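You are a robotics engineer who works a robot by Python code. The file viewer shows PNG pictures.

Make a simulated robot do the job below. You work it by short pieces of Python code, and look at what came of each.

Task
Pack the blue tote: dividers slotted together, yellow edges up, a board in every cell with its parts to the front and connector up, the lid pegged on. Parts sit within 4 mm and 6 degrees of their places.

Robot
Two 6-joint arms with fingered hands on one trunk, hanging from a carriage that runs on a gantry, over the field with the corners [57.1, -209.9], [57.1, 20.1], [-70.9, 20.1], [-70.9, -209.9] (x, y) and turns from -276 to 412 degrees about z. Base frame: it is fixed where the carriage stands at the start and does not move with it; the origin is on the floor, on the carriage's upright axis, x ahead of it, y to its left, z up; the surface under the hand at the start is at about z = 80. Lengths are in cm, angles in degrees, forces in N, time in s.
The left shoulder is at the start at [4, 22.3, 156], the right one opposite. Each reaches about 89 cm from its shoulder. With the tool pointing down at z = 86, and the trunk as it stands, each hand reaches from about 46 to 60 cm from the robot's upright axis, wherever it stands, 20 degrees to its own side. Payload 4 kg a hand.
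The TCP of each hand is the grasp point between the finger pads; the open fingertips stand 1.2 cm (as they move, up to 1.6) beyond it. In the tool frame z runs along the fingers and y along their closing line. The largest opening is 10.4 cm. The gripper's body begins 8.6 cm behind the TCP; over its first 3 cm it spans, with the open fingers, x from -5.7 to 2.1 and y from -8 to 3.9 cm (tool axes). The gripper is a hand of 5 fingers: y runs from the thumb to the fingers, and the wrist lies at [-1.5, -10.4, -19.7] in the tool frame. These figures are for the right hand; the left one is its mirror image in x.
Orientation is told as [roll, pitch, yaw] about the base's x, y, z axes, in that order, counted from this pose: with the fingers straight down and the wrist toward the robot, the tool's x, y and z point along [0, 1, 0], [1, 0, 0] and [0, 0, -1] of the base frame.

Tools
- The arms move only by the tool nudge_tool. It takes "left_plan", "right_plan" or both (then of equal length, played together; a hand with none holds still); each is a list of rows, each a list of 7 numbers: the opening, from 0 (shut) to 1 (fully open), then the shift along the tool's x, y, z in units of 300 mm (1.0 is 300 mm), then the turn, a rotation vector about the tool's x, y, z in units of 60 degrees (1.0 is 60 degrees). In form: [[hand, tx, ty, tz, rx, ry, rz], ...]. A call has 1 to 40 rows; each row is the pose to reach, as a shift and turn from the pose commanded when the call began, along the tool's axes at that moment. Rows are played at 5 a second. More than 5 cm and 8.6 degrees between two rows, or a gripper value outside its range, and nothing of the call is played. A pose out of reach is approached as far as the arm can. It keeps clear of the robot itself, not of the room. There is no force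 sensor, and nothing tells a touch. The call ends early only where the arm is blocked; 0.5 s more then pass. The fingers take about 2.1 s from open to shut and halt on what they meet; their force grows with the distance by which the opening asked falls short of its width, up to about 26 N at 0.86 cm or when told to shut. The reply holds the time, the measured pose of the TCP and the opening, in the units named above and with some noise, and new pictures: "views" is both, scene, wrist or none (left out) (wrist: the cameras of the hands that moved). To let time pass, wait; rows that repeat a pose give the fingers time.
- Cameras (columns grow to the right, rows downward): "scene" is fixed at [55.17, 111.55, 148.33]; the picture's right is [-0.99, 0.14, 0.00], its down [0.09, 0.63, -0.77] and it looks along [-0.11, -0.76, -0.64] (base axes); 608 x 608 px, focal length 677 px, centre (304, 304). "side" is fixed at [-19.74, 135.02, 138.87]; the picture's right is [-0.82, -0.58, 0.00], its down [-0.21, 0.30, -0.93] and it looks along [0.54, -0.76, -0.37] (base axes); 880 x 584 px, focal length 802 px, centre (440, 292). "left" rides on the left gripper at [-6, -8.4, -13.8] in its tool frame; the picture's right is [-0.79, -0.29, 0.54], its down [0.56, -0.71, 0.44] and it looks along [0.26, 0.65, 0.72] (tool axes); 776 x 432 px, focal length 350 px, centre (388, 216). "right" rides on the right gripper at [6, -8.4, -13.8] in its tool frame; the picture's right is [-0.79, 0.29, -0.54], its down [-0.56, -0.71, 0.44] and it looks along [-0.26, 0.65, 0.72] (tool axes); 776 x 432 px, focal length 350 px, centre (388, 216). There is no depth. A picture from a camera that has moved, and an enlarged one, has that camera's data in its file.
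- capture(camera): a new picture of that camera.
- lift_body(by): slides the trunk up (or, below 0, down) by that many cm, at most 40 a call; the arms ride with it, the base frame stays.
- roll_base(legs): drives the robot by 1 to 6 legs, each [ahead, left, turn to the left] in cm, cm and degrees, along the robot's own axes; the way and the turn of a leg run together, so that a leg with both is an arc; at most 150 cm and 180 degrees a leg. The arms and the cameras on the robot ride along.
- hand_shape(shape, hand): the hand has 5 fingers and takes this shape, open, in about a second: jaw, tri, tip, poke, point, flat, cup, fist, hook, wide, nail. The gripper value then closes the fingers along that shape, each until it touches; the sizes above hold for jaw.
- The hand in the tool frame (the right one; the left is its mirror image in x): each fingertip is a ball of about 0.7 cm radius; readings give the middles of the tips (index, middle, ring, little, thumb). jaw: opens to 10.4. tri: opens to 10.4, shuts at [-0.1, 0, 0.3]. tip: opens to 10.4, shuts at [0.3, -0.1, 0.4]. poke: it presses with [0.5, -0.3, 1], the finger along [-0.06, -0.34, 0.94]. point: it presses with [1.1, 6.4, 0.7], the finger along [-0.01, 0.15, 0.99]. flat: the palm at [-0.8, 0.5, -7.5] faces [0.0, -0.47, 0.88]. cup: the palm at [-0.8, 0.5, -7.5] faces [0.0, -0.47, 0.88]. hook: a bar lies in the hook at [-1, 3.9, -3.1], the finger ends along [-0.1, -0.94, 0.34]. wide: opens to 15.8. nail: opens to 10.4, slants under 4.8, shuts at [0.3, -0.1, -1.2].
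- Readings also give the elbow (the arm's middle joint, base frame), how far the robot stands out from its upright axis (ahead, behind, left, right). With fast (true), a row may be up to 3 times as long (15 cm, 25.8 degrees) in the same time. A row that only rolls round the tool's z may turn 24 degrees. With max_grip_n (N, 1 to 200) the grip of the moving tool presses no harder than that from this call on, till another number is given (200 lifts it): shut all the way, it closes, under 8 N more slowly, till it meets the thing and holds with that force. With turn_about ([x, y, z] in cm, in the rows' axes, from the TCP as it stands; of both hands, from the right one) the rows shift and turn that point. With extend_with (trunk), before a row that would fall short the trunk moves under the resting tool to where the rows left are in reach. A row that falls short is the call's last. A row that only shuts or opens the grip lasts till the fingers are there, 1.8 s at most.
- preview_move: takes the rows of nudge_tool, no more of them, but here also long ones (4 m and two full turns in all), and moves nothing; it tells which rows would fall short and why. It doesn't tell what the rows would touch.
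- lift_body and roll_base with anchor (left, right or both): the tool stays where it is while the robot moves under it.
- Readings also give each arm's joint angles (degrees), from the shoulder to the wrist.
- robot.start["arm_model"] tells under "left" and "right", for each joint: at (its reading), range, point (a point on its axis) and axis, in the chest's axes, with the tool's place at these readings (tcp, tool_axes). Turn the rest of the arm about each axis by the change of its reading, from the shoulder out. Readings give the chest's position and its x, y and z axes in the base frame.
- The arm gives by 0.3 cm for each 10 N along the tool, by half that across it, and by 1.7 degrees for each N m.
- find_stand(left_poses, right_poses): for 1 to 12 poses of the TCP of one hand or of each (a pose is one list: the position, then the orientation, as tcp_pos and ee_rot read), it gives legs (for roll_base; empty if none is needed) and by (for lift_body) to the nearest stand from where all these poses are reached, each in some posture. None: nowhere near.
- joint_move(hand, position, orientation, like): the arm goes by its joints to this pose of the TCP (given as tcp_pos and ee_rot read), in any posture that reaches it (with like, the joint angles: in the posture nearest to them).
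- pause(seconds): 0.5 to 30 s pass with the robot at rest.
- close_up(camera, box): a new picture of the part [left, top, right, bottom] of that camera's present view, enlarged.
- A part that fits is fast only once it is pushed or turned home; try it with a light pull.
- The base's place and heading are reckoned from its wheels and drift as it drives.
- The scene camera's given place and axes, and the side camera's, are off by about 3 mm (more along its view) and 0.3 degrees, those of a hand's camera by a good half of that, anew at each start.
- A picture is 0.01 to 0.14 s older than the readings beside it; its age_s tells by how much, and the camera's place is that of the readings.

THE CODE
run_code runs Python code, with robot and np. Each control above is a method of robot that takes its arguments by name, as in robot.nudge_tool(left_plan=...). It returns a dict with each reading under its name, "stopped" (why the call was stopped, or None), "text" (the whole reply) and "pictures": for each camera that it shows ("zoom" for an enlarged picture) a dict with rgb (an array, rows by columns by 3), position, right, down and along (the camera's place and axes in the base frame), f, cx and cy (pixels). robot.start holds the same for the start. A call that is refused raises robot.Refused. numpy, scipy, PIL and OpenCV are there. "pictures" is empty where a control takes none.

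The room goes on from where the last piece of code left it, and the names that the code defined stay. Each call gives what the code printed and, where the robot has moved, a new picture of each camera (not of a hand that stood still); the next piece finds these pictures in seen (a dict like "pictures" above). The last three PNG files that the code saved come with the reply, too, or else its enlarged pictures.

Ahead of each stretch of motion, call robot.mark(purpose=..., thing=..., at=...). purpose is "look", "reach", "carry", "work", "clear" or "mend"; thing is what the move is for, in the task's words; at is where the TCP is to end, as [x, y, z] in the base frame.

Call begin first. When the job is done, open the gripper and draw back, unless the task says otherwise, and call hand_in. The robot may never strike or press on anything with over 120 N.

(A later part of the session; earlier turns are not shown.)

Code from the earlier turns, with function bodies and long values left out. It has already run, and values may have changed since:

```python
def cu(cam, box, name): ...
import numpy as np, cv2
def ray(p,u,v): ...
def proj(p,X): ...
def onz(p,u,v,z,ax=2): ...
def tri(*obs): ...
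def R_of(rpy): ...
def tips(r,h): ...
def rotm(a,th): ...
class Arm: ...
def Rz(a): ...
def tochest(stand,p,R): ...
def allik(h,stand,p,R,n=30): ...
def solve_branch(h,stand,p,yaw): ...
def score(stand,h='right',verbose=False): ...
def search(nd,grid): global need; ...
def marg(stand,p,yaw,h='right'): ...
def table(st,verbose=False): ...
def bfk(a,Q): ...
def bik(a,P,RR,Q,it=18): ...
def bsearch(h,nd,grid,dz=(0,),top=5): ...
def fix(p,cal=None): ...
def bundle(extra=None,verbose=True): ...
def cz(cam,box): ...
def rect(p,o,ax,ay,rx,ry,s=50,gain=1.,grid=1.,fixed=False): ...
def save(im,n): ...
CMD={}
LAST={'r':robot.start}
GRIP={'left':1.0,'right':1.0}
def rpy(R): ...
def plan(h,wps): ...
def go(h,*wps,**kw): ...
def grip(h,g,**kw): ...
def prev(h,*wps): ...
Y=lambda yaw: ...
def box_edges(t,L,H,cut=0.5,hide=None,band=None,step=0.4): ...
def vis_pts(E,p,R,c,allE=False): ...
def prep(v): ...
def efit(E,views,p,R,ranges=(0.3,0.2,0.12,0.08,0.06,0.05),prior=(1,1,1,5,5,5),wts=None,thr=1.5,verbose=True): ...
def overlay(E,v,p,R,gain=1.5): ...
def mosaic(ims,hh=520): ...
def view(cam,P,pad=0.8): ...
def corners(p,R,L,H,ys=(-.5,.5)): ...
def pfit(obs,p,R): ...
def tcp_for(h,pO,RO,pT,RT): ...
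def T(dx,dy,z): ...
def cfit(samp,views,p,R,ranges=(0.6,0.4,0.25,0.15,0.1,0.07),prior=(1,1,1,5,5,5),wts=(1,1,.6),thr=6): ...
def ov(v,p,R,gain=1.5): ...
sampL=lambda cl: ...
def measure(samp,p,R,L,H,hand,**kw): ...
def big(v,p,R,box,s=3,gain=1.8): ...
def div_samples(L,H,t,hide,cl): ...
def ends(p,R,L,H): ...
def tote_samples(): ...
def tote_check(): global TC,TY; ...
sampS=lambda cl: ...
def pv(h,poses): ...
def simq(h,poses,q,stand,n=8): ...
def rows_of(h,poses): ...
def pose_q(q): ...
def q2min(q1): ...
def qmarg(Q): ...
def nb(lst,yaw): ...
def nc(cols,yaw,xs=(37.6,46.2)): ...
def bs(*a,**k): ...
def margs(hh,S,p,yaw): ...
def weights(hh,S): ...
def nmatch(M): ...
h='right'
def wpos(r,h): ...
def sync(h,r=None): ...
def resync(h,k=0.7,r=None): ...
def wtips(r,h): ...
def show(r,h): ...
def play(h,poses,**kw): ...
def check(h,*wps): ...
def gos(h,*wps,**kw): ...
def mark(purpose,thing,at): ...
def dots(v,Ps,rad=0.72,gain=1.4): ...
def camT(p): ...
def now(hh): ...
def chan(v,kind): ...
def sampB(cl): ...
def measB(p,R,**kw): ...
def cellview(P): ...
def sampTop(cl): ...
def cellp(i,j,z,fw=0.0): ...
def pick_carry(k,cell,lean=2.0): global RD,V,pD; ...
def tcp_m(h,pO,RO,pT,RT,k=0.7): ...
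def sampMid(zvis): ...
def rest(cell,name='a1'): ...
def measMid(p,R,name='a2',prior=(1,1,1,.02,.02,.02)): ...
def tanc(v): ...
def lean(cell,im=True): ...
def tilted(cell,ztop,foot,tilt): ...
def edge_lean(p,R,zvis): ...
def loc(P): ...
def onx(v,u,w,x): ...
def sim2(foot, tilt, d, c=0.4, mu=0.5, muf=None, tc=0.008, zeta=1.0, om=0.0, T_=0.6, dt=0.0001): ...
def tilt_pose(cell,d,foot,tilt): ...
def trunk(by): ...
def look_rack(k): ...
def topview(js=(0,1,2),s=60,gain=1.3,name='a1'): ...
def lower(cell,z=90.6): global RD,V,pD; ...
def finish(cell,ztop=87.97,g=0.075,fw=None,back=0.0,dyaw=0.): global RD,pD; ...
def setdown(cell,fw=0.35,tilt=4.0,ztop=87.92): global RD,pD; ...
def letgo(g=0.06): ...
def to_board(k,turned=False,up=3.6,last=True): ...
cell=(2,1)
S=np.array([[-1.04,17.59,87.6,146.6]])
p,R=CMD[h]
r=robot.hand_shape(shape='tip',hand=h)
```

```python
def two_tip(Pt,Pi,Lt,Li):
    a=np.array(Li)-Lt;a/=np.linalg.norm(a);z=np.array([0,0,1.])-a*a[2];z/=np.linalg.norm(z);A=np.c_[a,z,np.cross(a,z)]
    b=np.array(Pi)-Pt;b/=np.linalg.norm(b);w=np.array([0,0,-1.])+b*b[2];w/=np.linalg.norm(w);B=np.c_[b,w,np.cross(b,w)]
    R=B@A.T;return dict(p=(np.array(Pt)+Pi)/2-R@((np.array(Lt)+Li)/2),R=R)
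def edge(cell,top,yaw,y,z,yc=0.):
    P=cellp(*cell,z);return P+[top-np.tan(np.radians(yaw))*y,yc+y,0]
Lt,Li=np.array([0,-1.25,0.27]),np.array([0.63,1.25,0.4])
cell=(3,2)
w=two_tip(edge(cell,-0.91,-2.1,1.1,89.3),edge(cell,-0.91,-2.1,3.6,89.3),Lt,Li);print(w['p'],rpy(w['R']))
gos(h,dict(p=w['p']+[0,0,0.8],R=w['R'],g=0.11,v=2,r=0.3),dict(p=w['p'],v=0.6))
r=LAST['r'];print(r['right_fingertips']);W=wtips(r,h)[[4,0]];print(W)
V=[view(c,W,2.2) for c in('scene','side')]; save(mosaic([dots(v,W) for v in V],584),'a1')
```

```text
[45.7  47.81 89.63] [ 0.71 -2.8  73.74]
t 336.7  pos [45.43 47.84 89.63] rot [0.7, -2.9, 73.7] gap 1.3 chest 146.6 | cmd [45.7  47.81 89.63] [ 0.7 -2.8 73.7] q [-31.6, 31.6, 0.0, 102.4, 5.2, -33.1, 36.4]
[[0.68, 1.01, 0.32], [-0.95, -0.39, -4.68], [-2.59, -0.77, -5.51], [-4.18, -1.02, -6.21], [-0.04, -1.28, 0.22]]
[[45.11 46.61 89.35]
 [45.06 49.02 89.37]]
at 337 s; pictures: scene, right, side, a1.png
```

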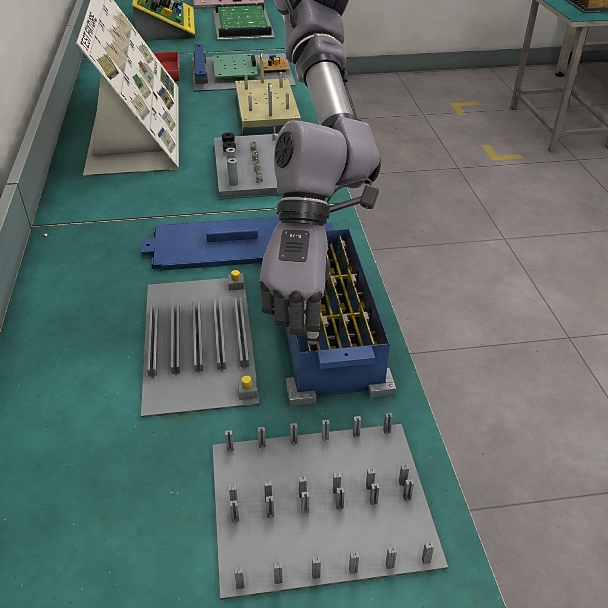

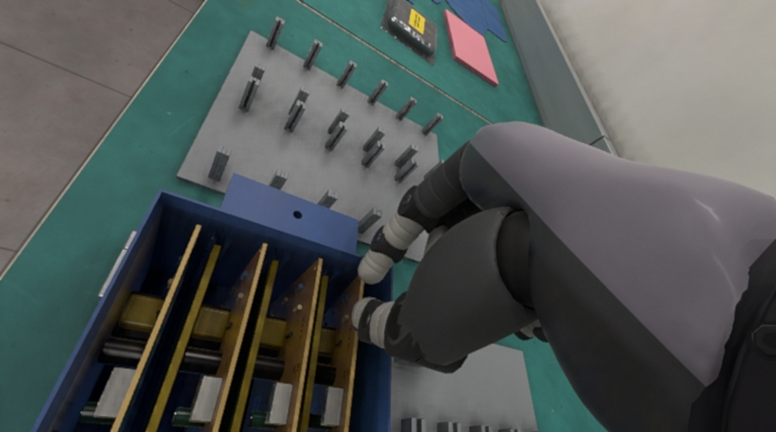

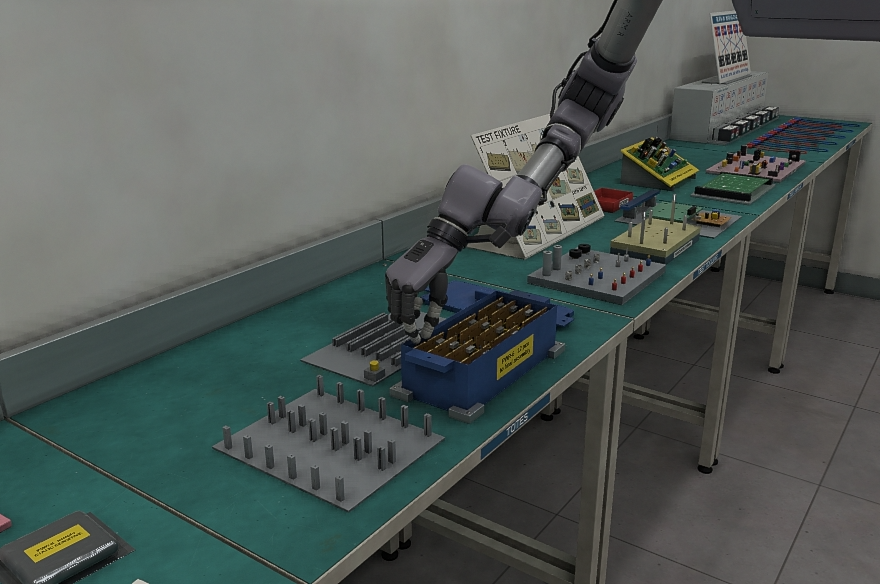

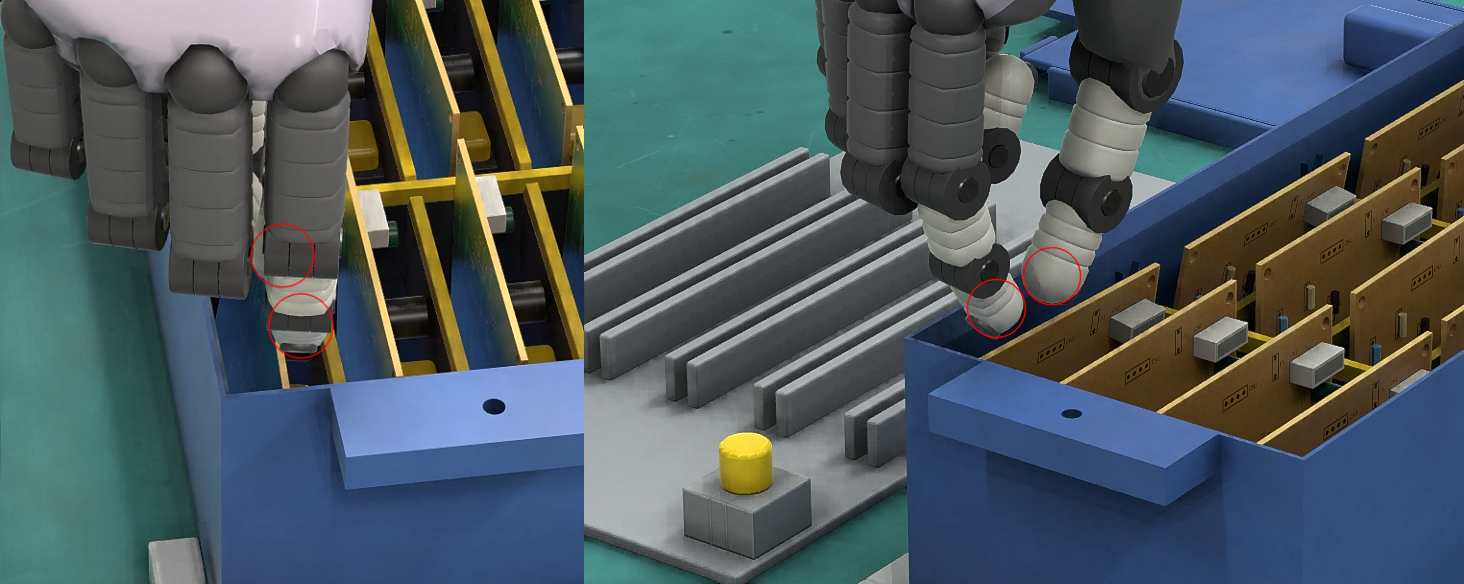

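```python
def calib():
    global Lt,Li
    # tips in the frame of the commanded pose, so that the present error is taken along
    W=wtips(LAST['r'],h);p,R=CMD[h];Lt=R.T@(W[4]-p);Li=R.T@(W[0]-p)
def wk(cell,end,top,yaw,z,yc=0.,**kw):
    ys=(1.15,3.55) if end=='B' else (-3.55,-1.15)
    return dict(two_tip(edge(cell,top,yaw,ys[0],z,yc),edge(cell,top,yaw,ys[1],z,yc),Lt,Li),**kw)
def look2(cell):
    r=LAST['r'];print(np.array(r['right_fingertips'])[[4,0]].tolist());W=wtips(r,h)[[4,0]];print(W,'offs',W[:,0]-cellp(*cell,88)[0])
    V=[view(c,[cellp(*cell,88.5,0.6)],4.2) for c in('scene','side')];save(mosaic([dots(v,W) for v in V],584),'a1')
calib();mark('mend','board',wk(cell,'B',-0.65,-4.6,88.33)['p'])
gos(h,wk(cell,'B',-0.95,-2.1,89.0,v=0.3,r=0.05),wk(cell,'B',-0.95,-2.1,88.32,v=0.3))
look2(cell)
```

```text
t 338.1  pos [45.73 47.88 88.89] rot [0.7, -1.9, 70.4] gap 1.19 chest 146.62 | cmd [45.97 47.87 88.59] [ 0.7 -2.2 70.5] q [-29.9, 29.8, 0.0, 100.8, 3.1, -35.2, 38.7]
[[-0.01, -1.43, 0.3], [0.75, 1.2, 0.38]]
[[45.26 46.54 88.54]
 [45.43 49.27 88.56]] offs [-0.96 -0.79]
at 338 s; pictures: scene, right, side, a1.png
```

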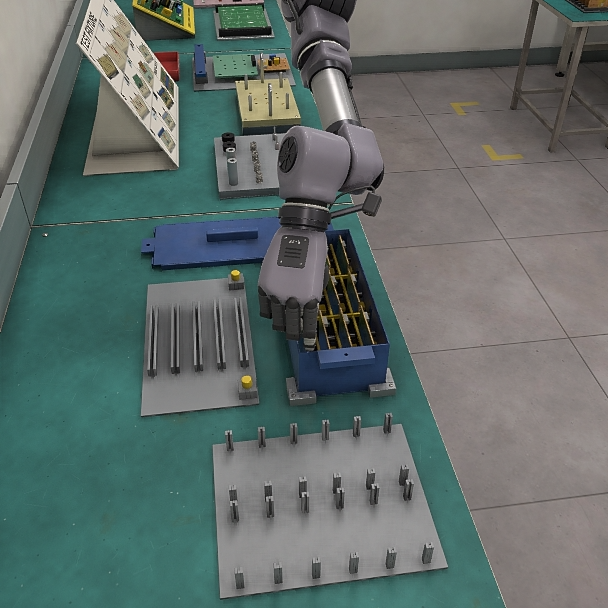

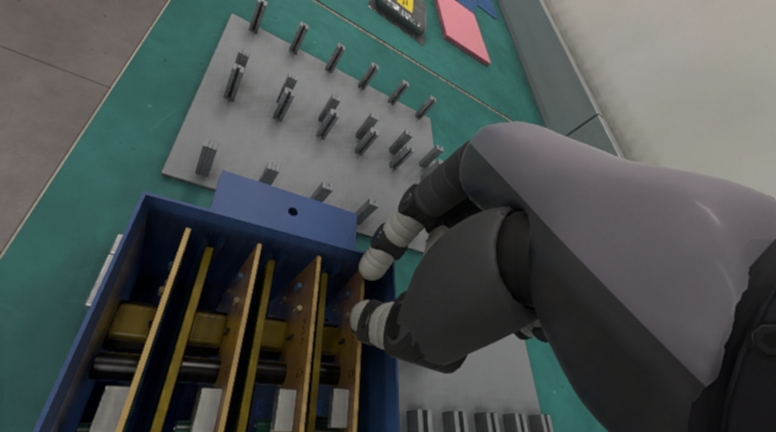

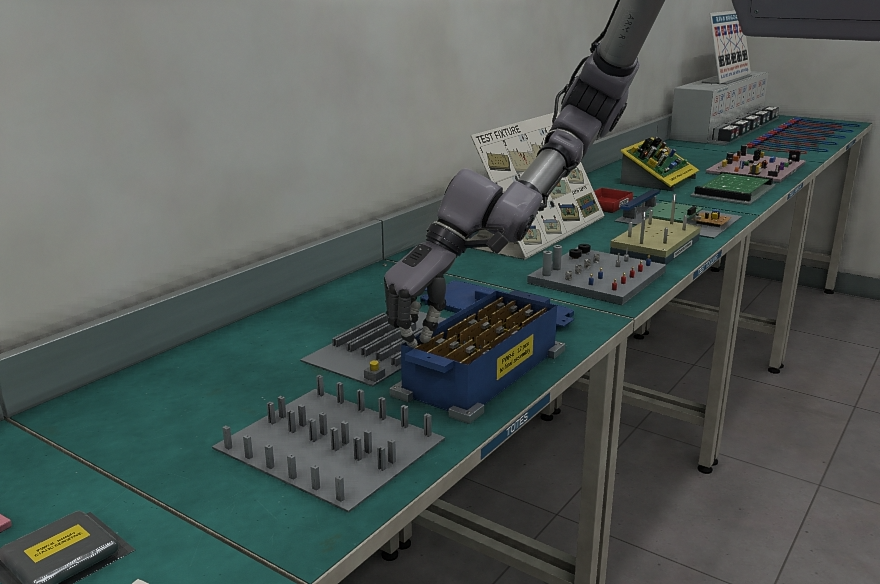

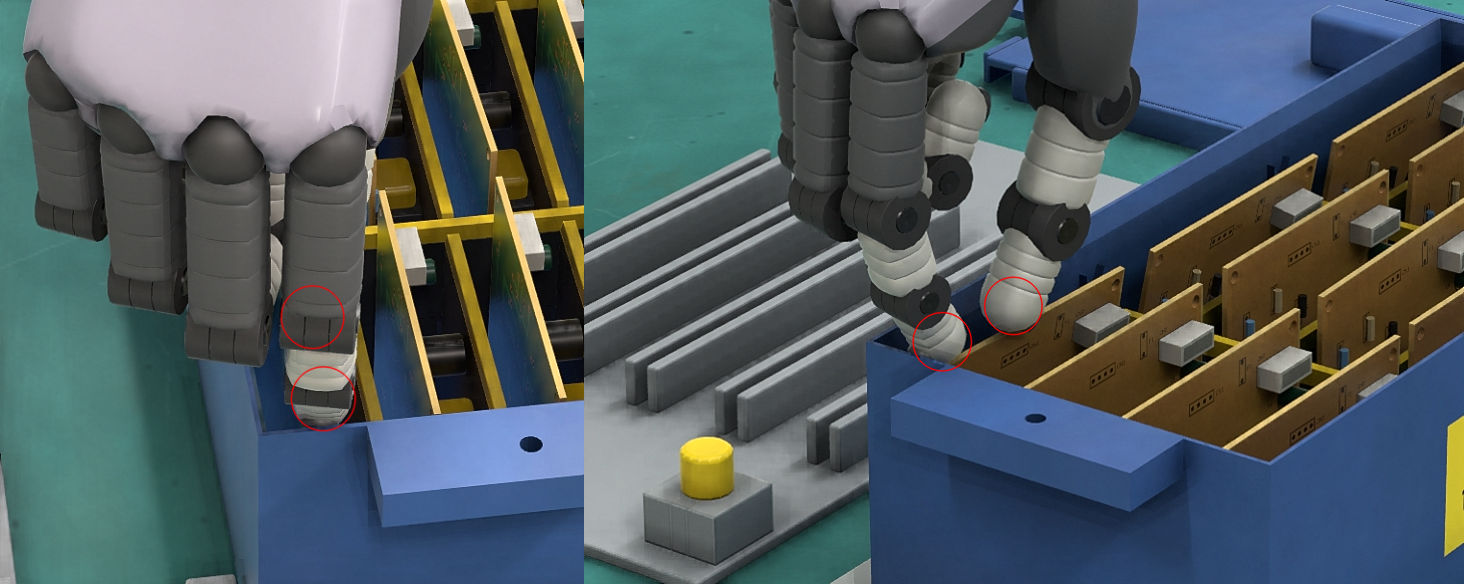

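```python
def sideedge(cell,name='a2',ztop=87.99,cam='side'):
    P=cellp(*cell,ztop,0.5);v=view(cam,[P+[0,-4,0],P+[0,4,0]],1.2)
    I=rect(v,[0,0,ztop],[1,0,0],[0,1,0],(P[0]+1.6,P[0]-1.6),(P[1]-4.6,P[1]+4.6),s=90,gain=1.8,grid=0.5)
    for off,col in((-0.39,(255,255,255)),(-0.79,(255,0,0))):
        i=int((1.6-(off+0.5))*90)
        for yy in range(0,I.shape[0],24): cv2.line(I,(i,yy),(i,yy+5),col,1)
    return I
def edges(cell): save(np.hstack([sideedge(cell),sideedge(cell,cam='scene')]),'a2')
I0=sideedge(cell)
gos(h,wk(cell,'B',-0.80,-3.0,88.33,v=0.12,r=0.03),wk(cell,'B',-0.66,-5.2,88.35,v=0.12))
look2(cell);save(np.hstack([I0,sideedge(cell)]),'a2')
```

```text
t 339.6  pos [46.23 47.86 88.96] rot [0.8, -1.9, 67.6] gap 1.23 chest 146.6 | cmd [46.38 47.84 88.62] [ 0.7 -2.2 67.4] q [-29.8, 29.7, 0.0, 100.5, 1.1, -36.1, 42.6]
[[0.01, -1.29, 0.37], [0.75, 1.2, 0.38]]
[[45.73 46.69 88.55]
 [45.99 49.27 88.63]] offs [-0.49 -0.23]
at 340 s; pictures: scene, right, side, a1.png, a2.png
```

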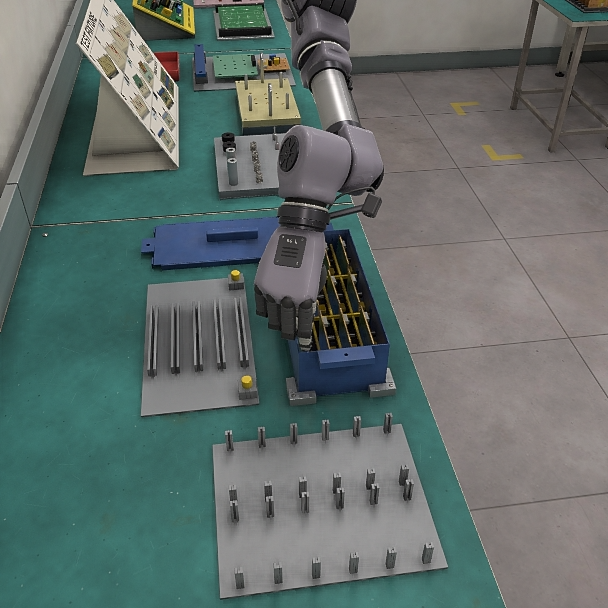

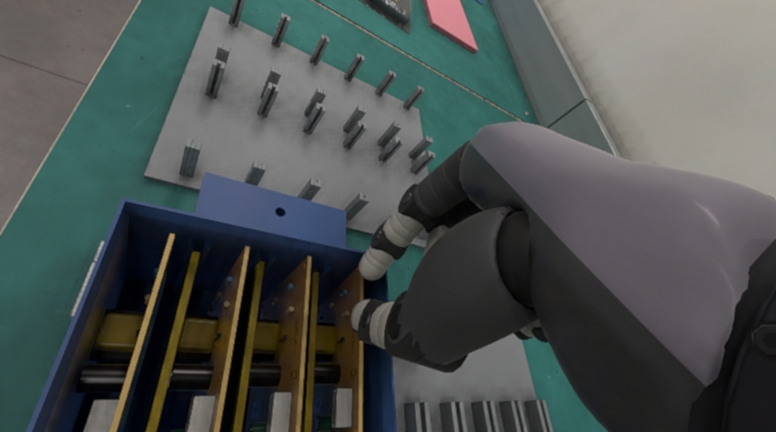

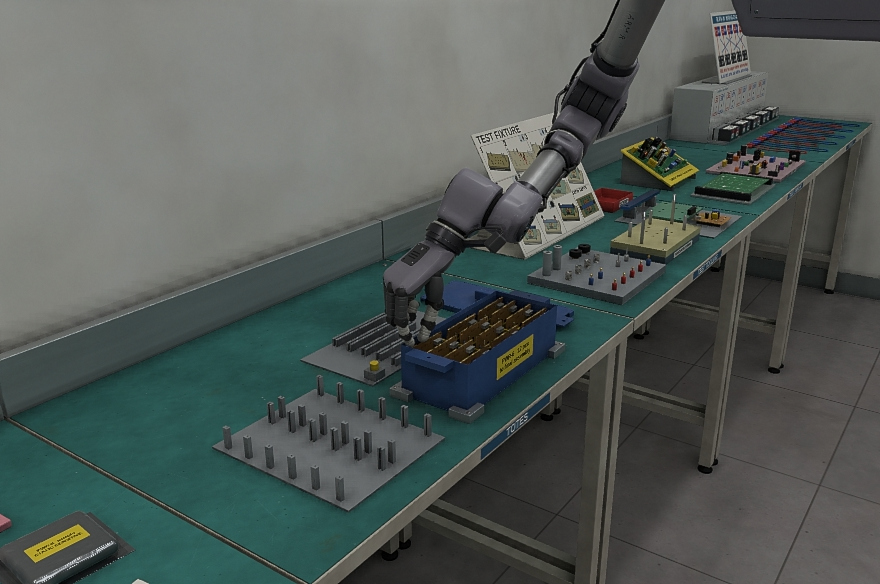

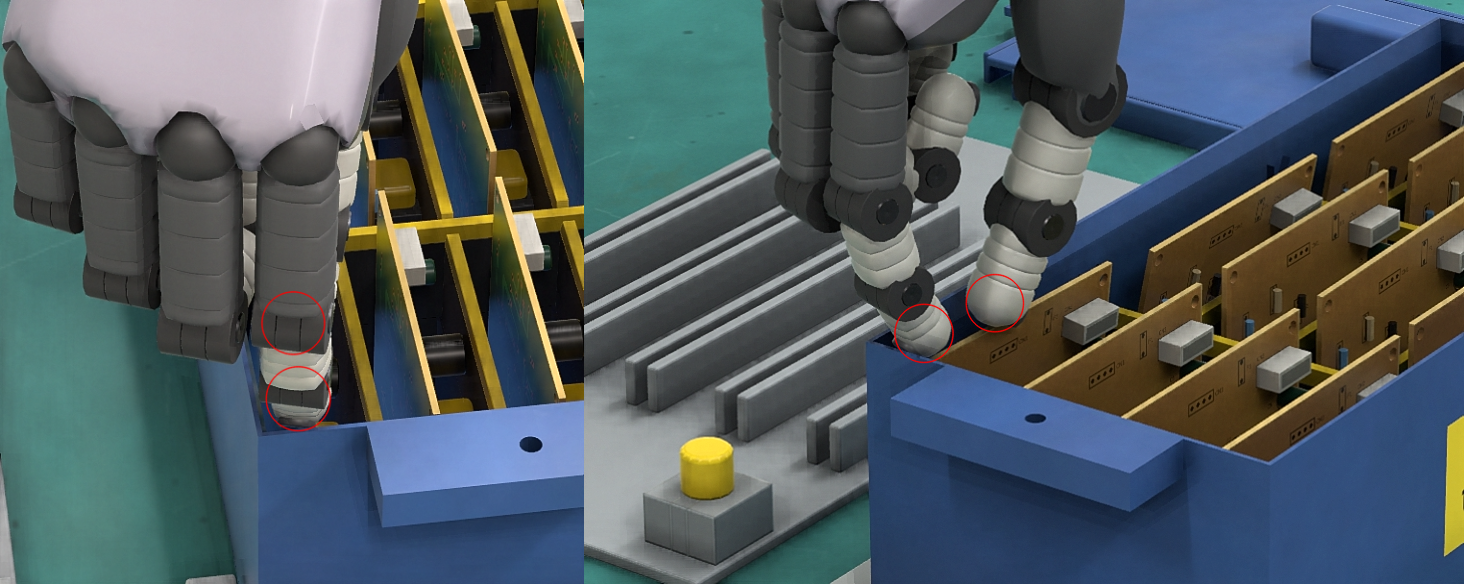

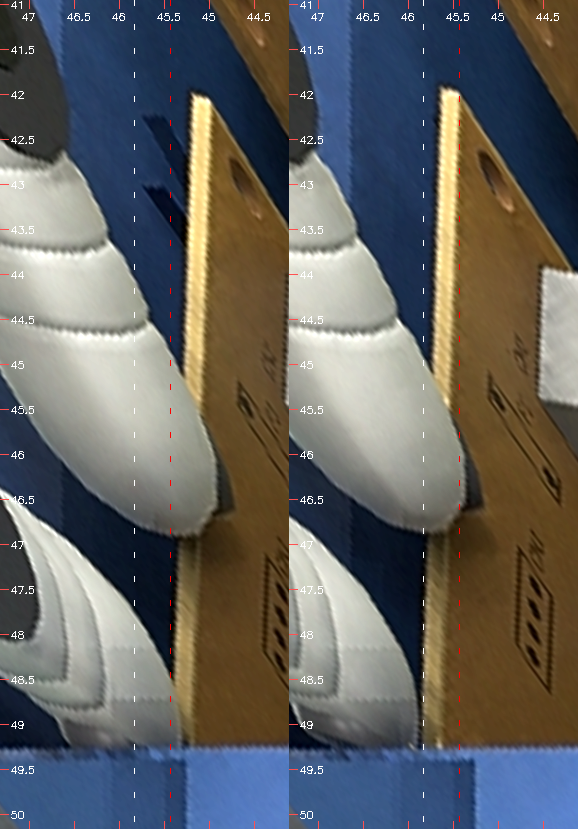

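```python
def wk(cell,end,top,yaw,z,yc=0.,dz=0.,**kw):
    ys=(1.15,3.55) if end=='B' else (-3.55,-1.15);zs=(z+dz/2,z-dz/2) if end=='B' else (z-dz/2,z+dz/2)
    return dict(two_tip(edge(cell,top,yaw,ys[0],zs[0],yc),edge(cell,top,yaw,ys[1],zs[1],yc),Lt,Li),**kw)
I0=sideedge(cell)
gos(h,wk(cell,'B',-0.68,-5.2,88.33,dz=0.16,v=0.12,r=0.03),wk(cell,'B',-0.80,-7.2,88.33,dz=0.16,v=0.12))
look2(cell);save(np.hstack([I0,sideedge(cell)]),'a2')
```

```text
t 340.4  pos [46.19 47.84 88.97] rot [-0.2, 1.1, 65.3] gap 1.31 chest 146.64 | cmd [46.32 47.83 88.6 ] [-0.4  1.4 65.4] q [-27.8, 29.0, 0.0, 101.2, 2.4, -42.1, 41.8]
[[-0.06, -1.39, 0.24], [0.65, 1.01, 0.23]]
[[45.66 46.55 88.76]
 [46.02 49.02 88.72]] offs [-0.56 -0.2 ]
at 340 s; pictures: scene, side, a1.png, a2.png
```

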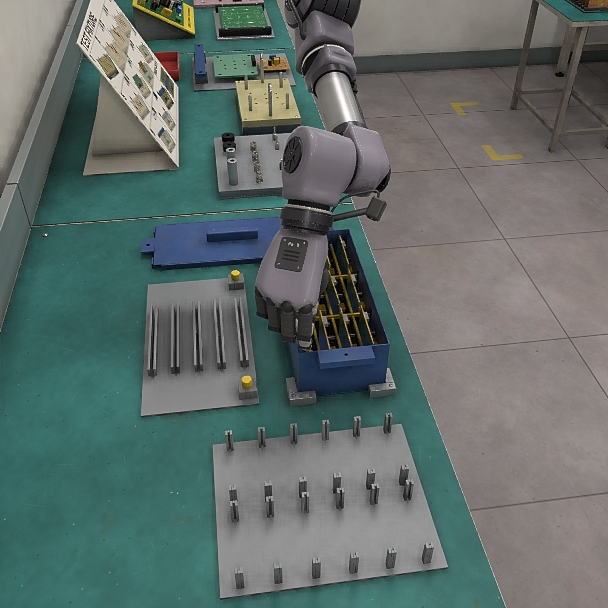

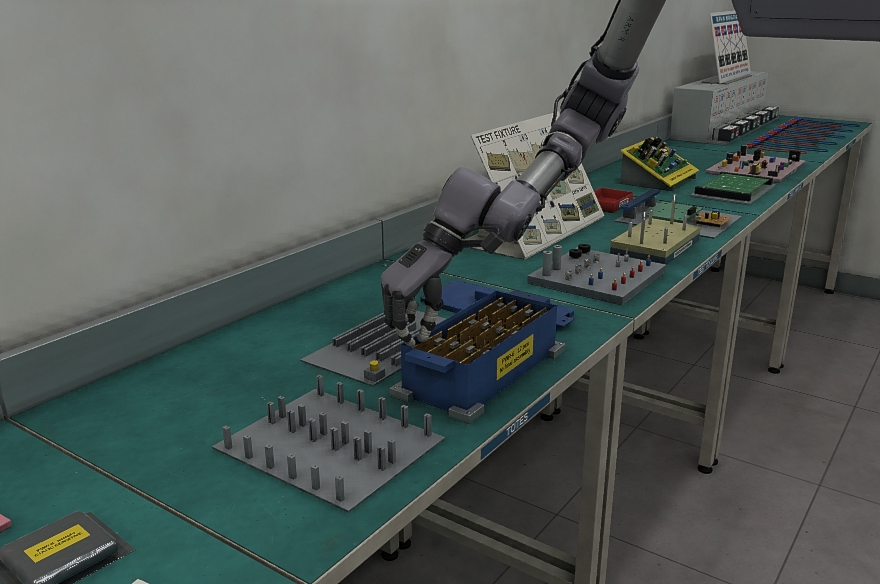

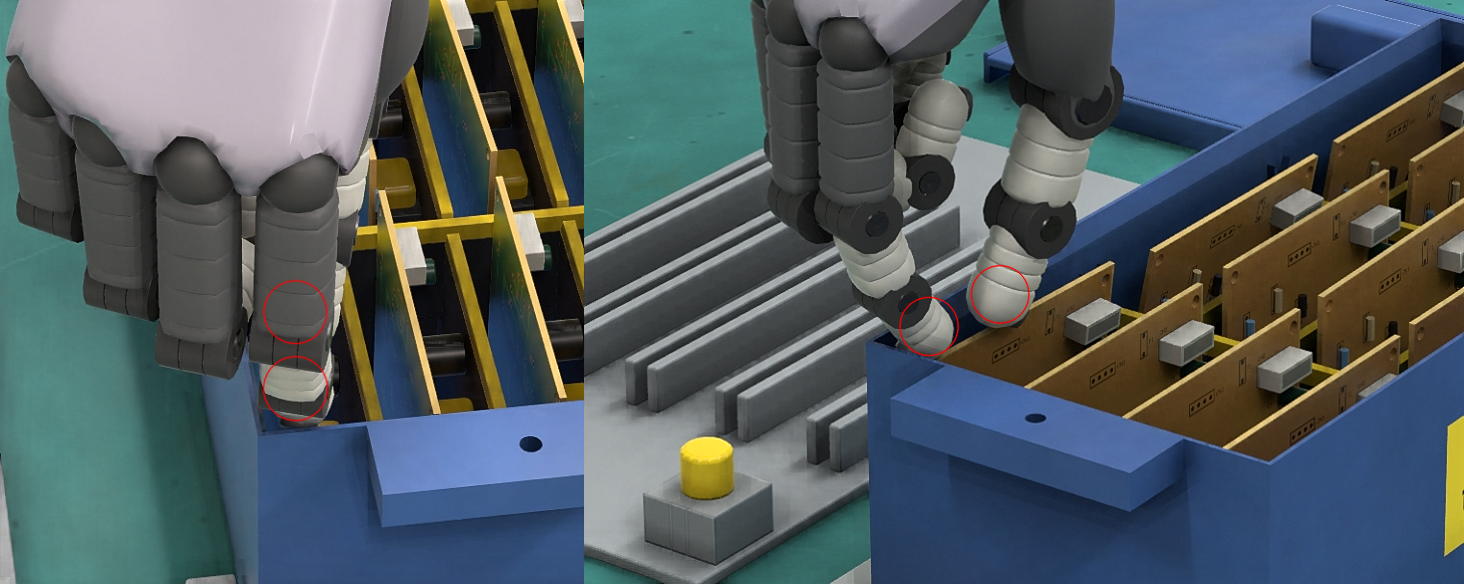

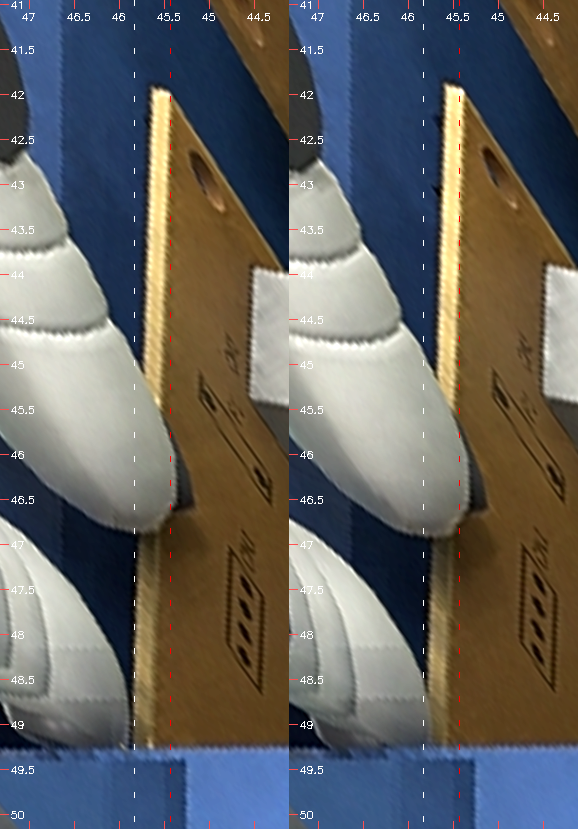

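```python
a=robot.close_up(camera='right',box=[290,220,460,370])['pictures']['zoom']['rgb']
v1=view('side',[[45.9,49.2,88.4]],1.2);v2=view('scene',[[45.9,49.2,88.4]],1.2)
g=lambda x,k:np.clip(x*k,0,255).astype(np.uint8)
save(g(a.astype(float),1.7),'a1');save(mosaic([g(v2['rgb'].astype(float),1.4),g(v1['rgb'].astype(float),1.8)],584),'a2');_=tote_check()
```

```text
tote shift [-0.05  0.02  0.15] n 10 rms px 0.14
at 340 s; pictures: a1.png, a2.png
```

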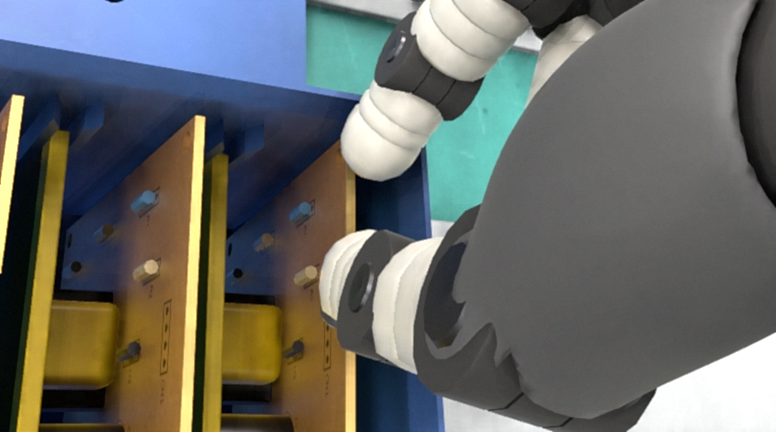

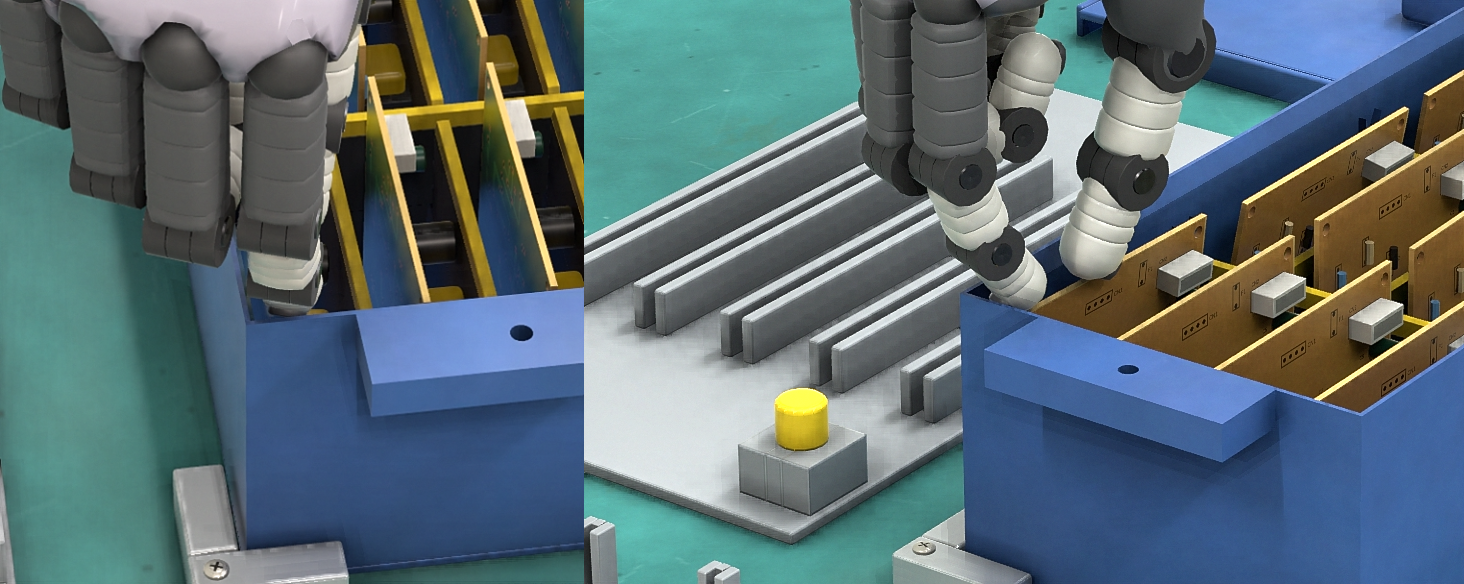

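```python
p,R=CMD[h]
Lt,Li=np.array([0,-2.95,0.27]),np.array([0.85,2.85,0.36])
X0=cellp(*cell,88)[0];Y0=cellp(*cell,88)[1]
w=two_tip([X0-1.03,Y0-3.4,89.35],[X0-0.15,Y0+2.35,89.15],Lt,Li);print(w['p'],rpy(w['R']))
mark('mend','board',w['p']-[0,0,0.9])
gos(h,dict(p=p+[-0.33,0,0.05],v=0.15,r=0.03),dict(p=p+[-0.4,0,0.6],v=0.2,r=0.05),dict(p=p+[-0.4,-0.3,1.4],v=0.6,r=0.2),dict(p=w['p']+[0,0,0.25],R=w['R'],g=0.43,v=1.0,r=0.1),dict(w,v=0.3))
look2(cell);edges(cell)
c=robot.capture(camera='right');print([k for k in c.keys()])
```

```text
[46.06 44.97 89.57] [-0.16  1.08 72.96]
t 343.3  pos [45.86 44.73 89.58] rot [-0.3, 0.8, 72.9] gap 4.31 chest 146.64 | cmd [46.06 44.97 89.57] [-0.2  1.1 73. ] q [-35.3, 33.9, 0.0, 104.7, 5.5, -35.9, 39.0]
[[0.01, -3.07, 0.22], [0.78, 2.8, 0.44]]
[[44.95 41.8  89.4 ]
 [45.94 47.63 89.1 ]] offs [-1.28 -0.29]
['stopped', 'text', 'taken', 'pictures']
at 343 s; pictures: scene, right, side, a1.png, a2.png
```

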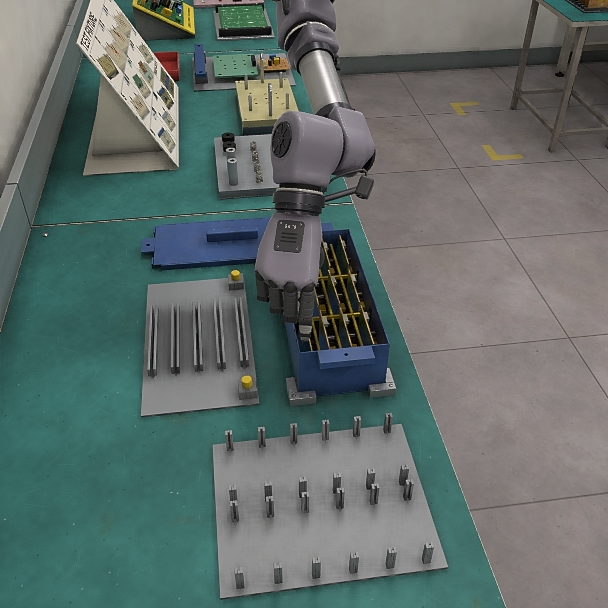

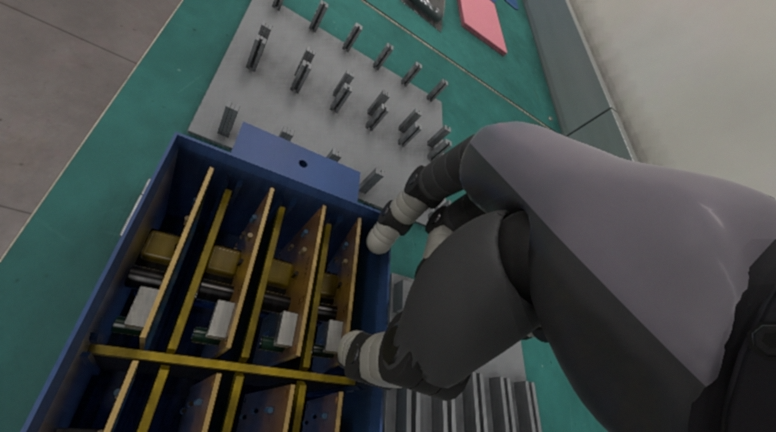

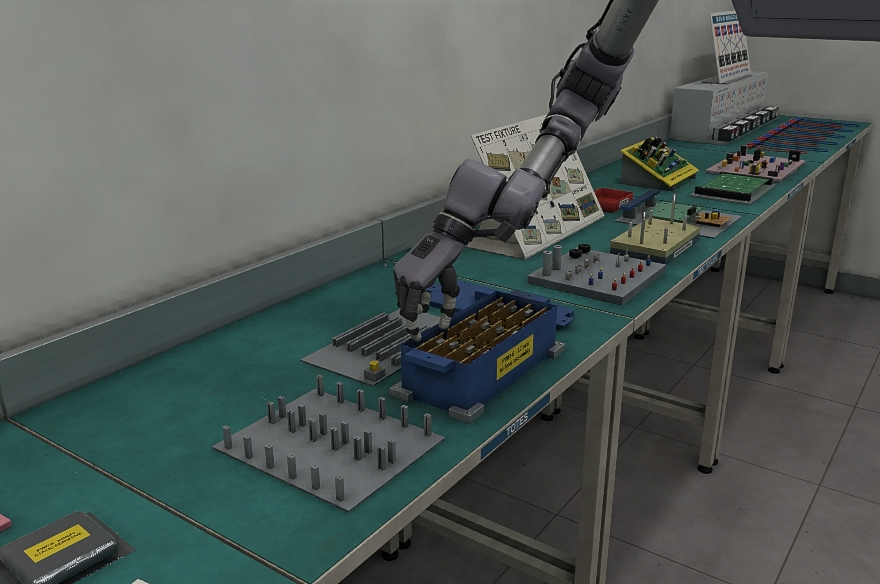

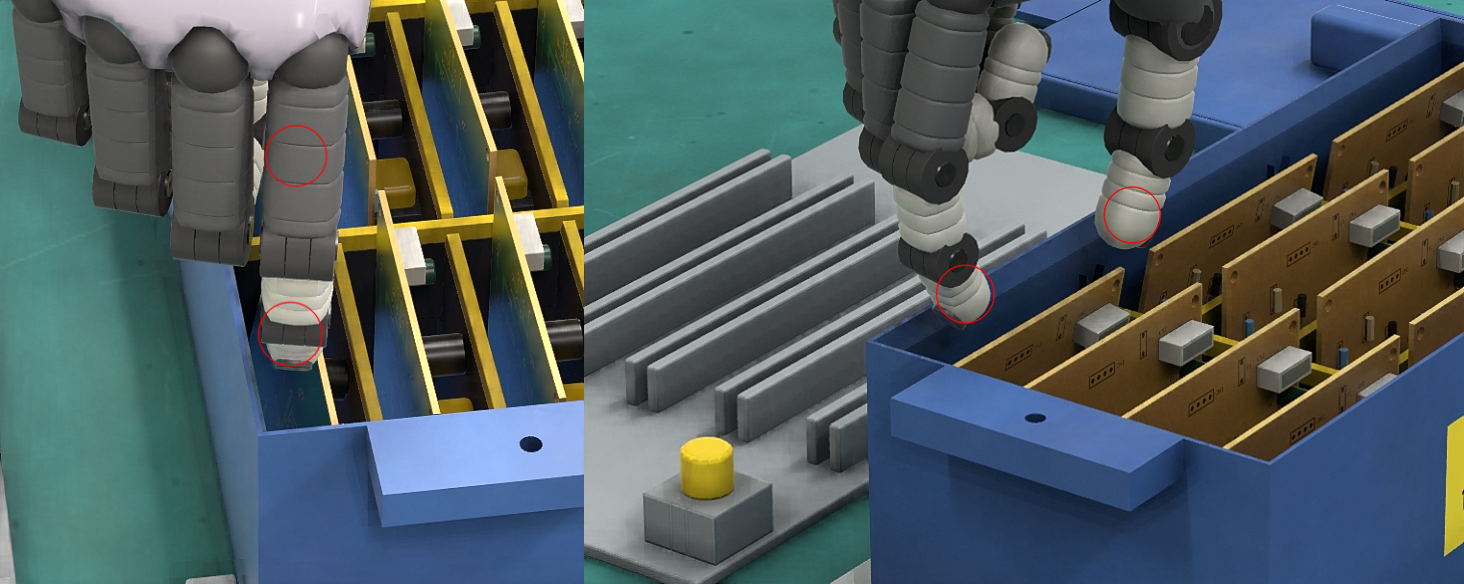

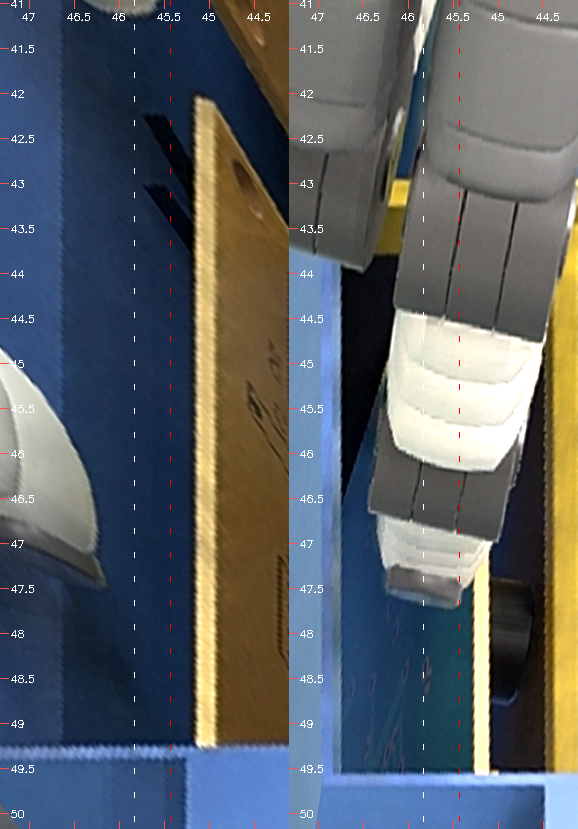

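```python
def tp(cell,t,i,**kw):
    P=cellp(*cell,0.);return dict(two_tip(P+t,P+i,Lt,Li),**kw)
# local tips averaged over readings and nominal values; hand offset from the last reading, half trusted
Lt0,Li0=np.array([0,-2.98,0.25]),np.array([0.82,2.82,0.40])
def calib2(k=1.0,extra=(0,0,0)):
    global Lt,Li
    p,R=CMD[h];d=R.T@(k*(wpos(LAST['r'],h)-p)+np.array(extra));Lt,Li=Lt0+d,Li0+d
calib2(0.6,(0,0,-0.03))
mark('mend','board',tp(cell,[-0.22,-3.3,88.1],[-1.3,2.4,88.1])['p'])
gos(h,tp(cell,[-0.15,-3.3,89.0],[-2.0,2.25,89.0],v=0.5,r=0.1),tp(cell,[-0.15,-3.3,88.12],[-2.0,2.25,88.12],v=0.45))
look2(cell);edges(cell)
```

```text
t 345.1  pos [45.43 45.21 88.3 ] rot [0.1, -1.4, 100.3] gap 4.44 chest 146.64 | cmd [45.58 45.37 88.47] [  0.2  -1.5 100.4] q [-34.9, 41.7, 0.0, 102.4, 42.1, -26.6, -7.4]
[[0.01, -3.07, 0.22], [0.76, 2.96, 0.38]]
[[45.97 42.19 88.01]
 [44.15 47.99 87.99]] offs [-0.26 -2.08]
at 345 s; pictures: scene, right, side, a1.png, a2.png
```

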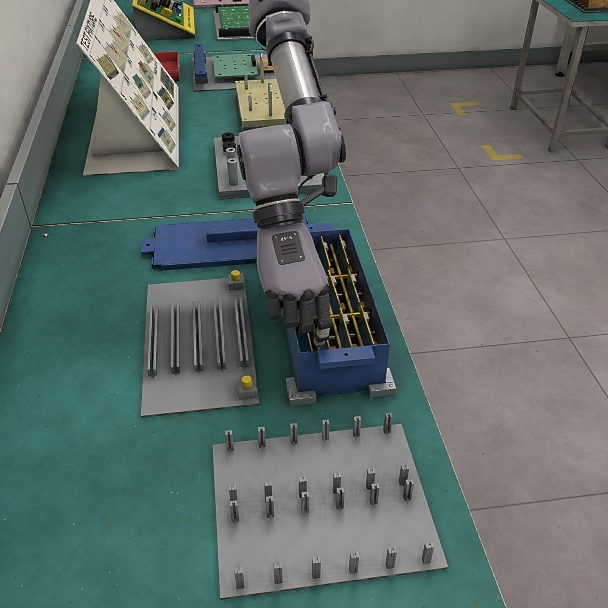

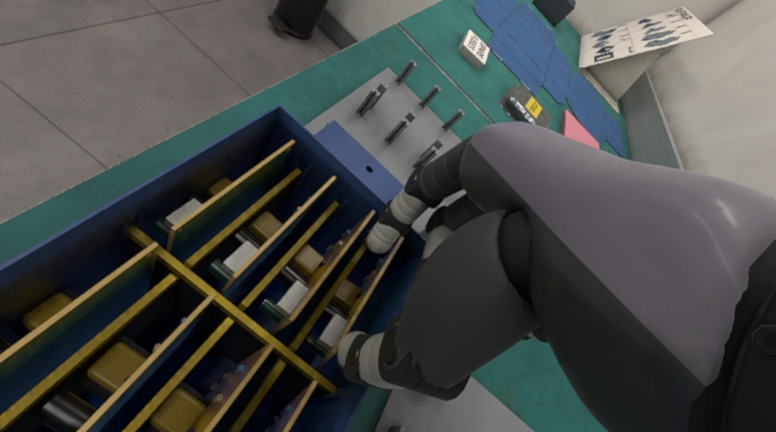

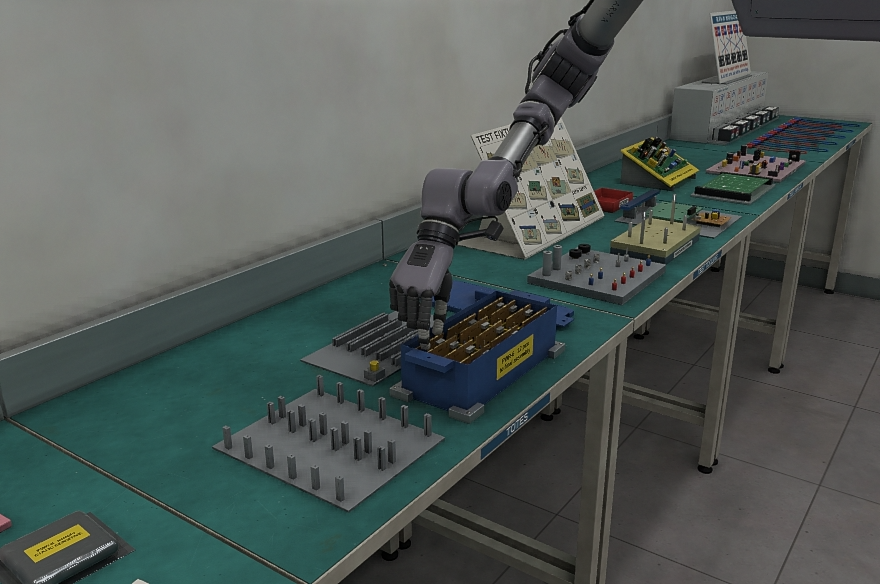

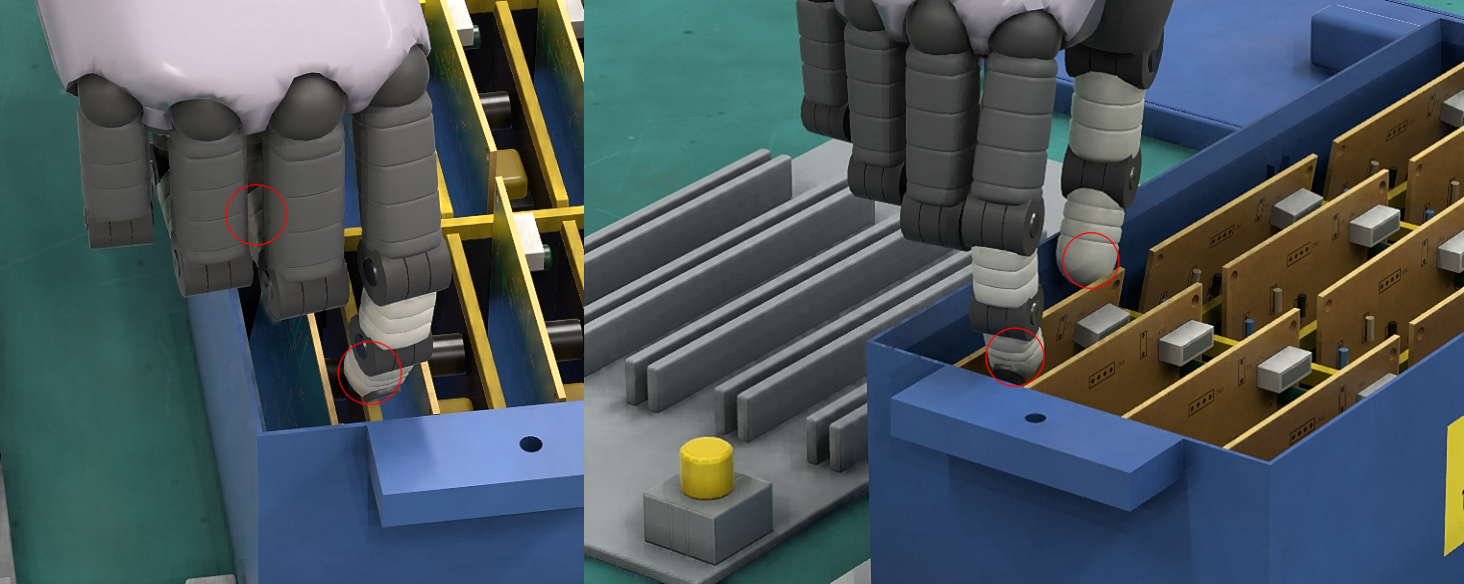

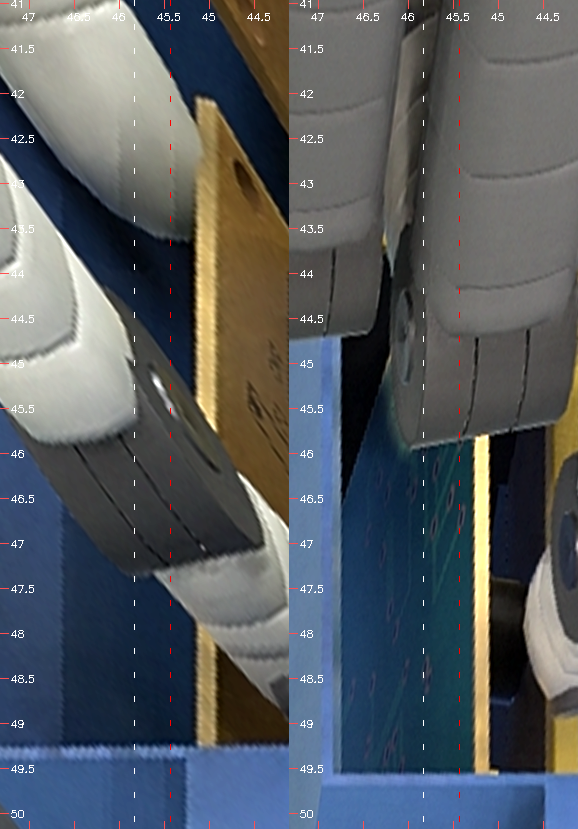

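```python
gos(h,tp(cell,[-0.12,-3.3,88.12],[-1.25,2.38,88.12],v=0.15))
look2(cell);edges(cell);_=tote_check()
```

```text
t 346.6  pos [45.84 45.35 88.4 ] rot [0.2, -1.3, 93.1] gap 4.51 chest 146.64 | cmd [46.01 45.38 88.47] [ 0.2 -1.5 93.2] q [-35.0, 39.4, 0.0, 102.0, 31.4, -26.4, 5.7]
[[0.01, -3.07, 0.22], [0.76, 2.96, 0.38]]
[[45.99 42.29 88.11]
 [44.92 48.27 88.09]] offs [-0.23 -1.31]
tote shift [-0.06  0.02  0.15] n 11 rms px 0.11
at 347 s; pictures: scene, right, side, a1.png, a2.png
```

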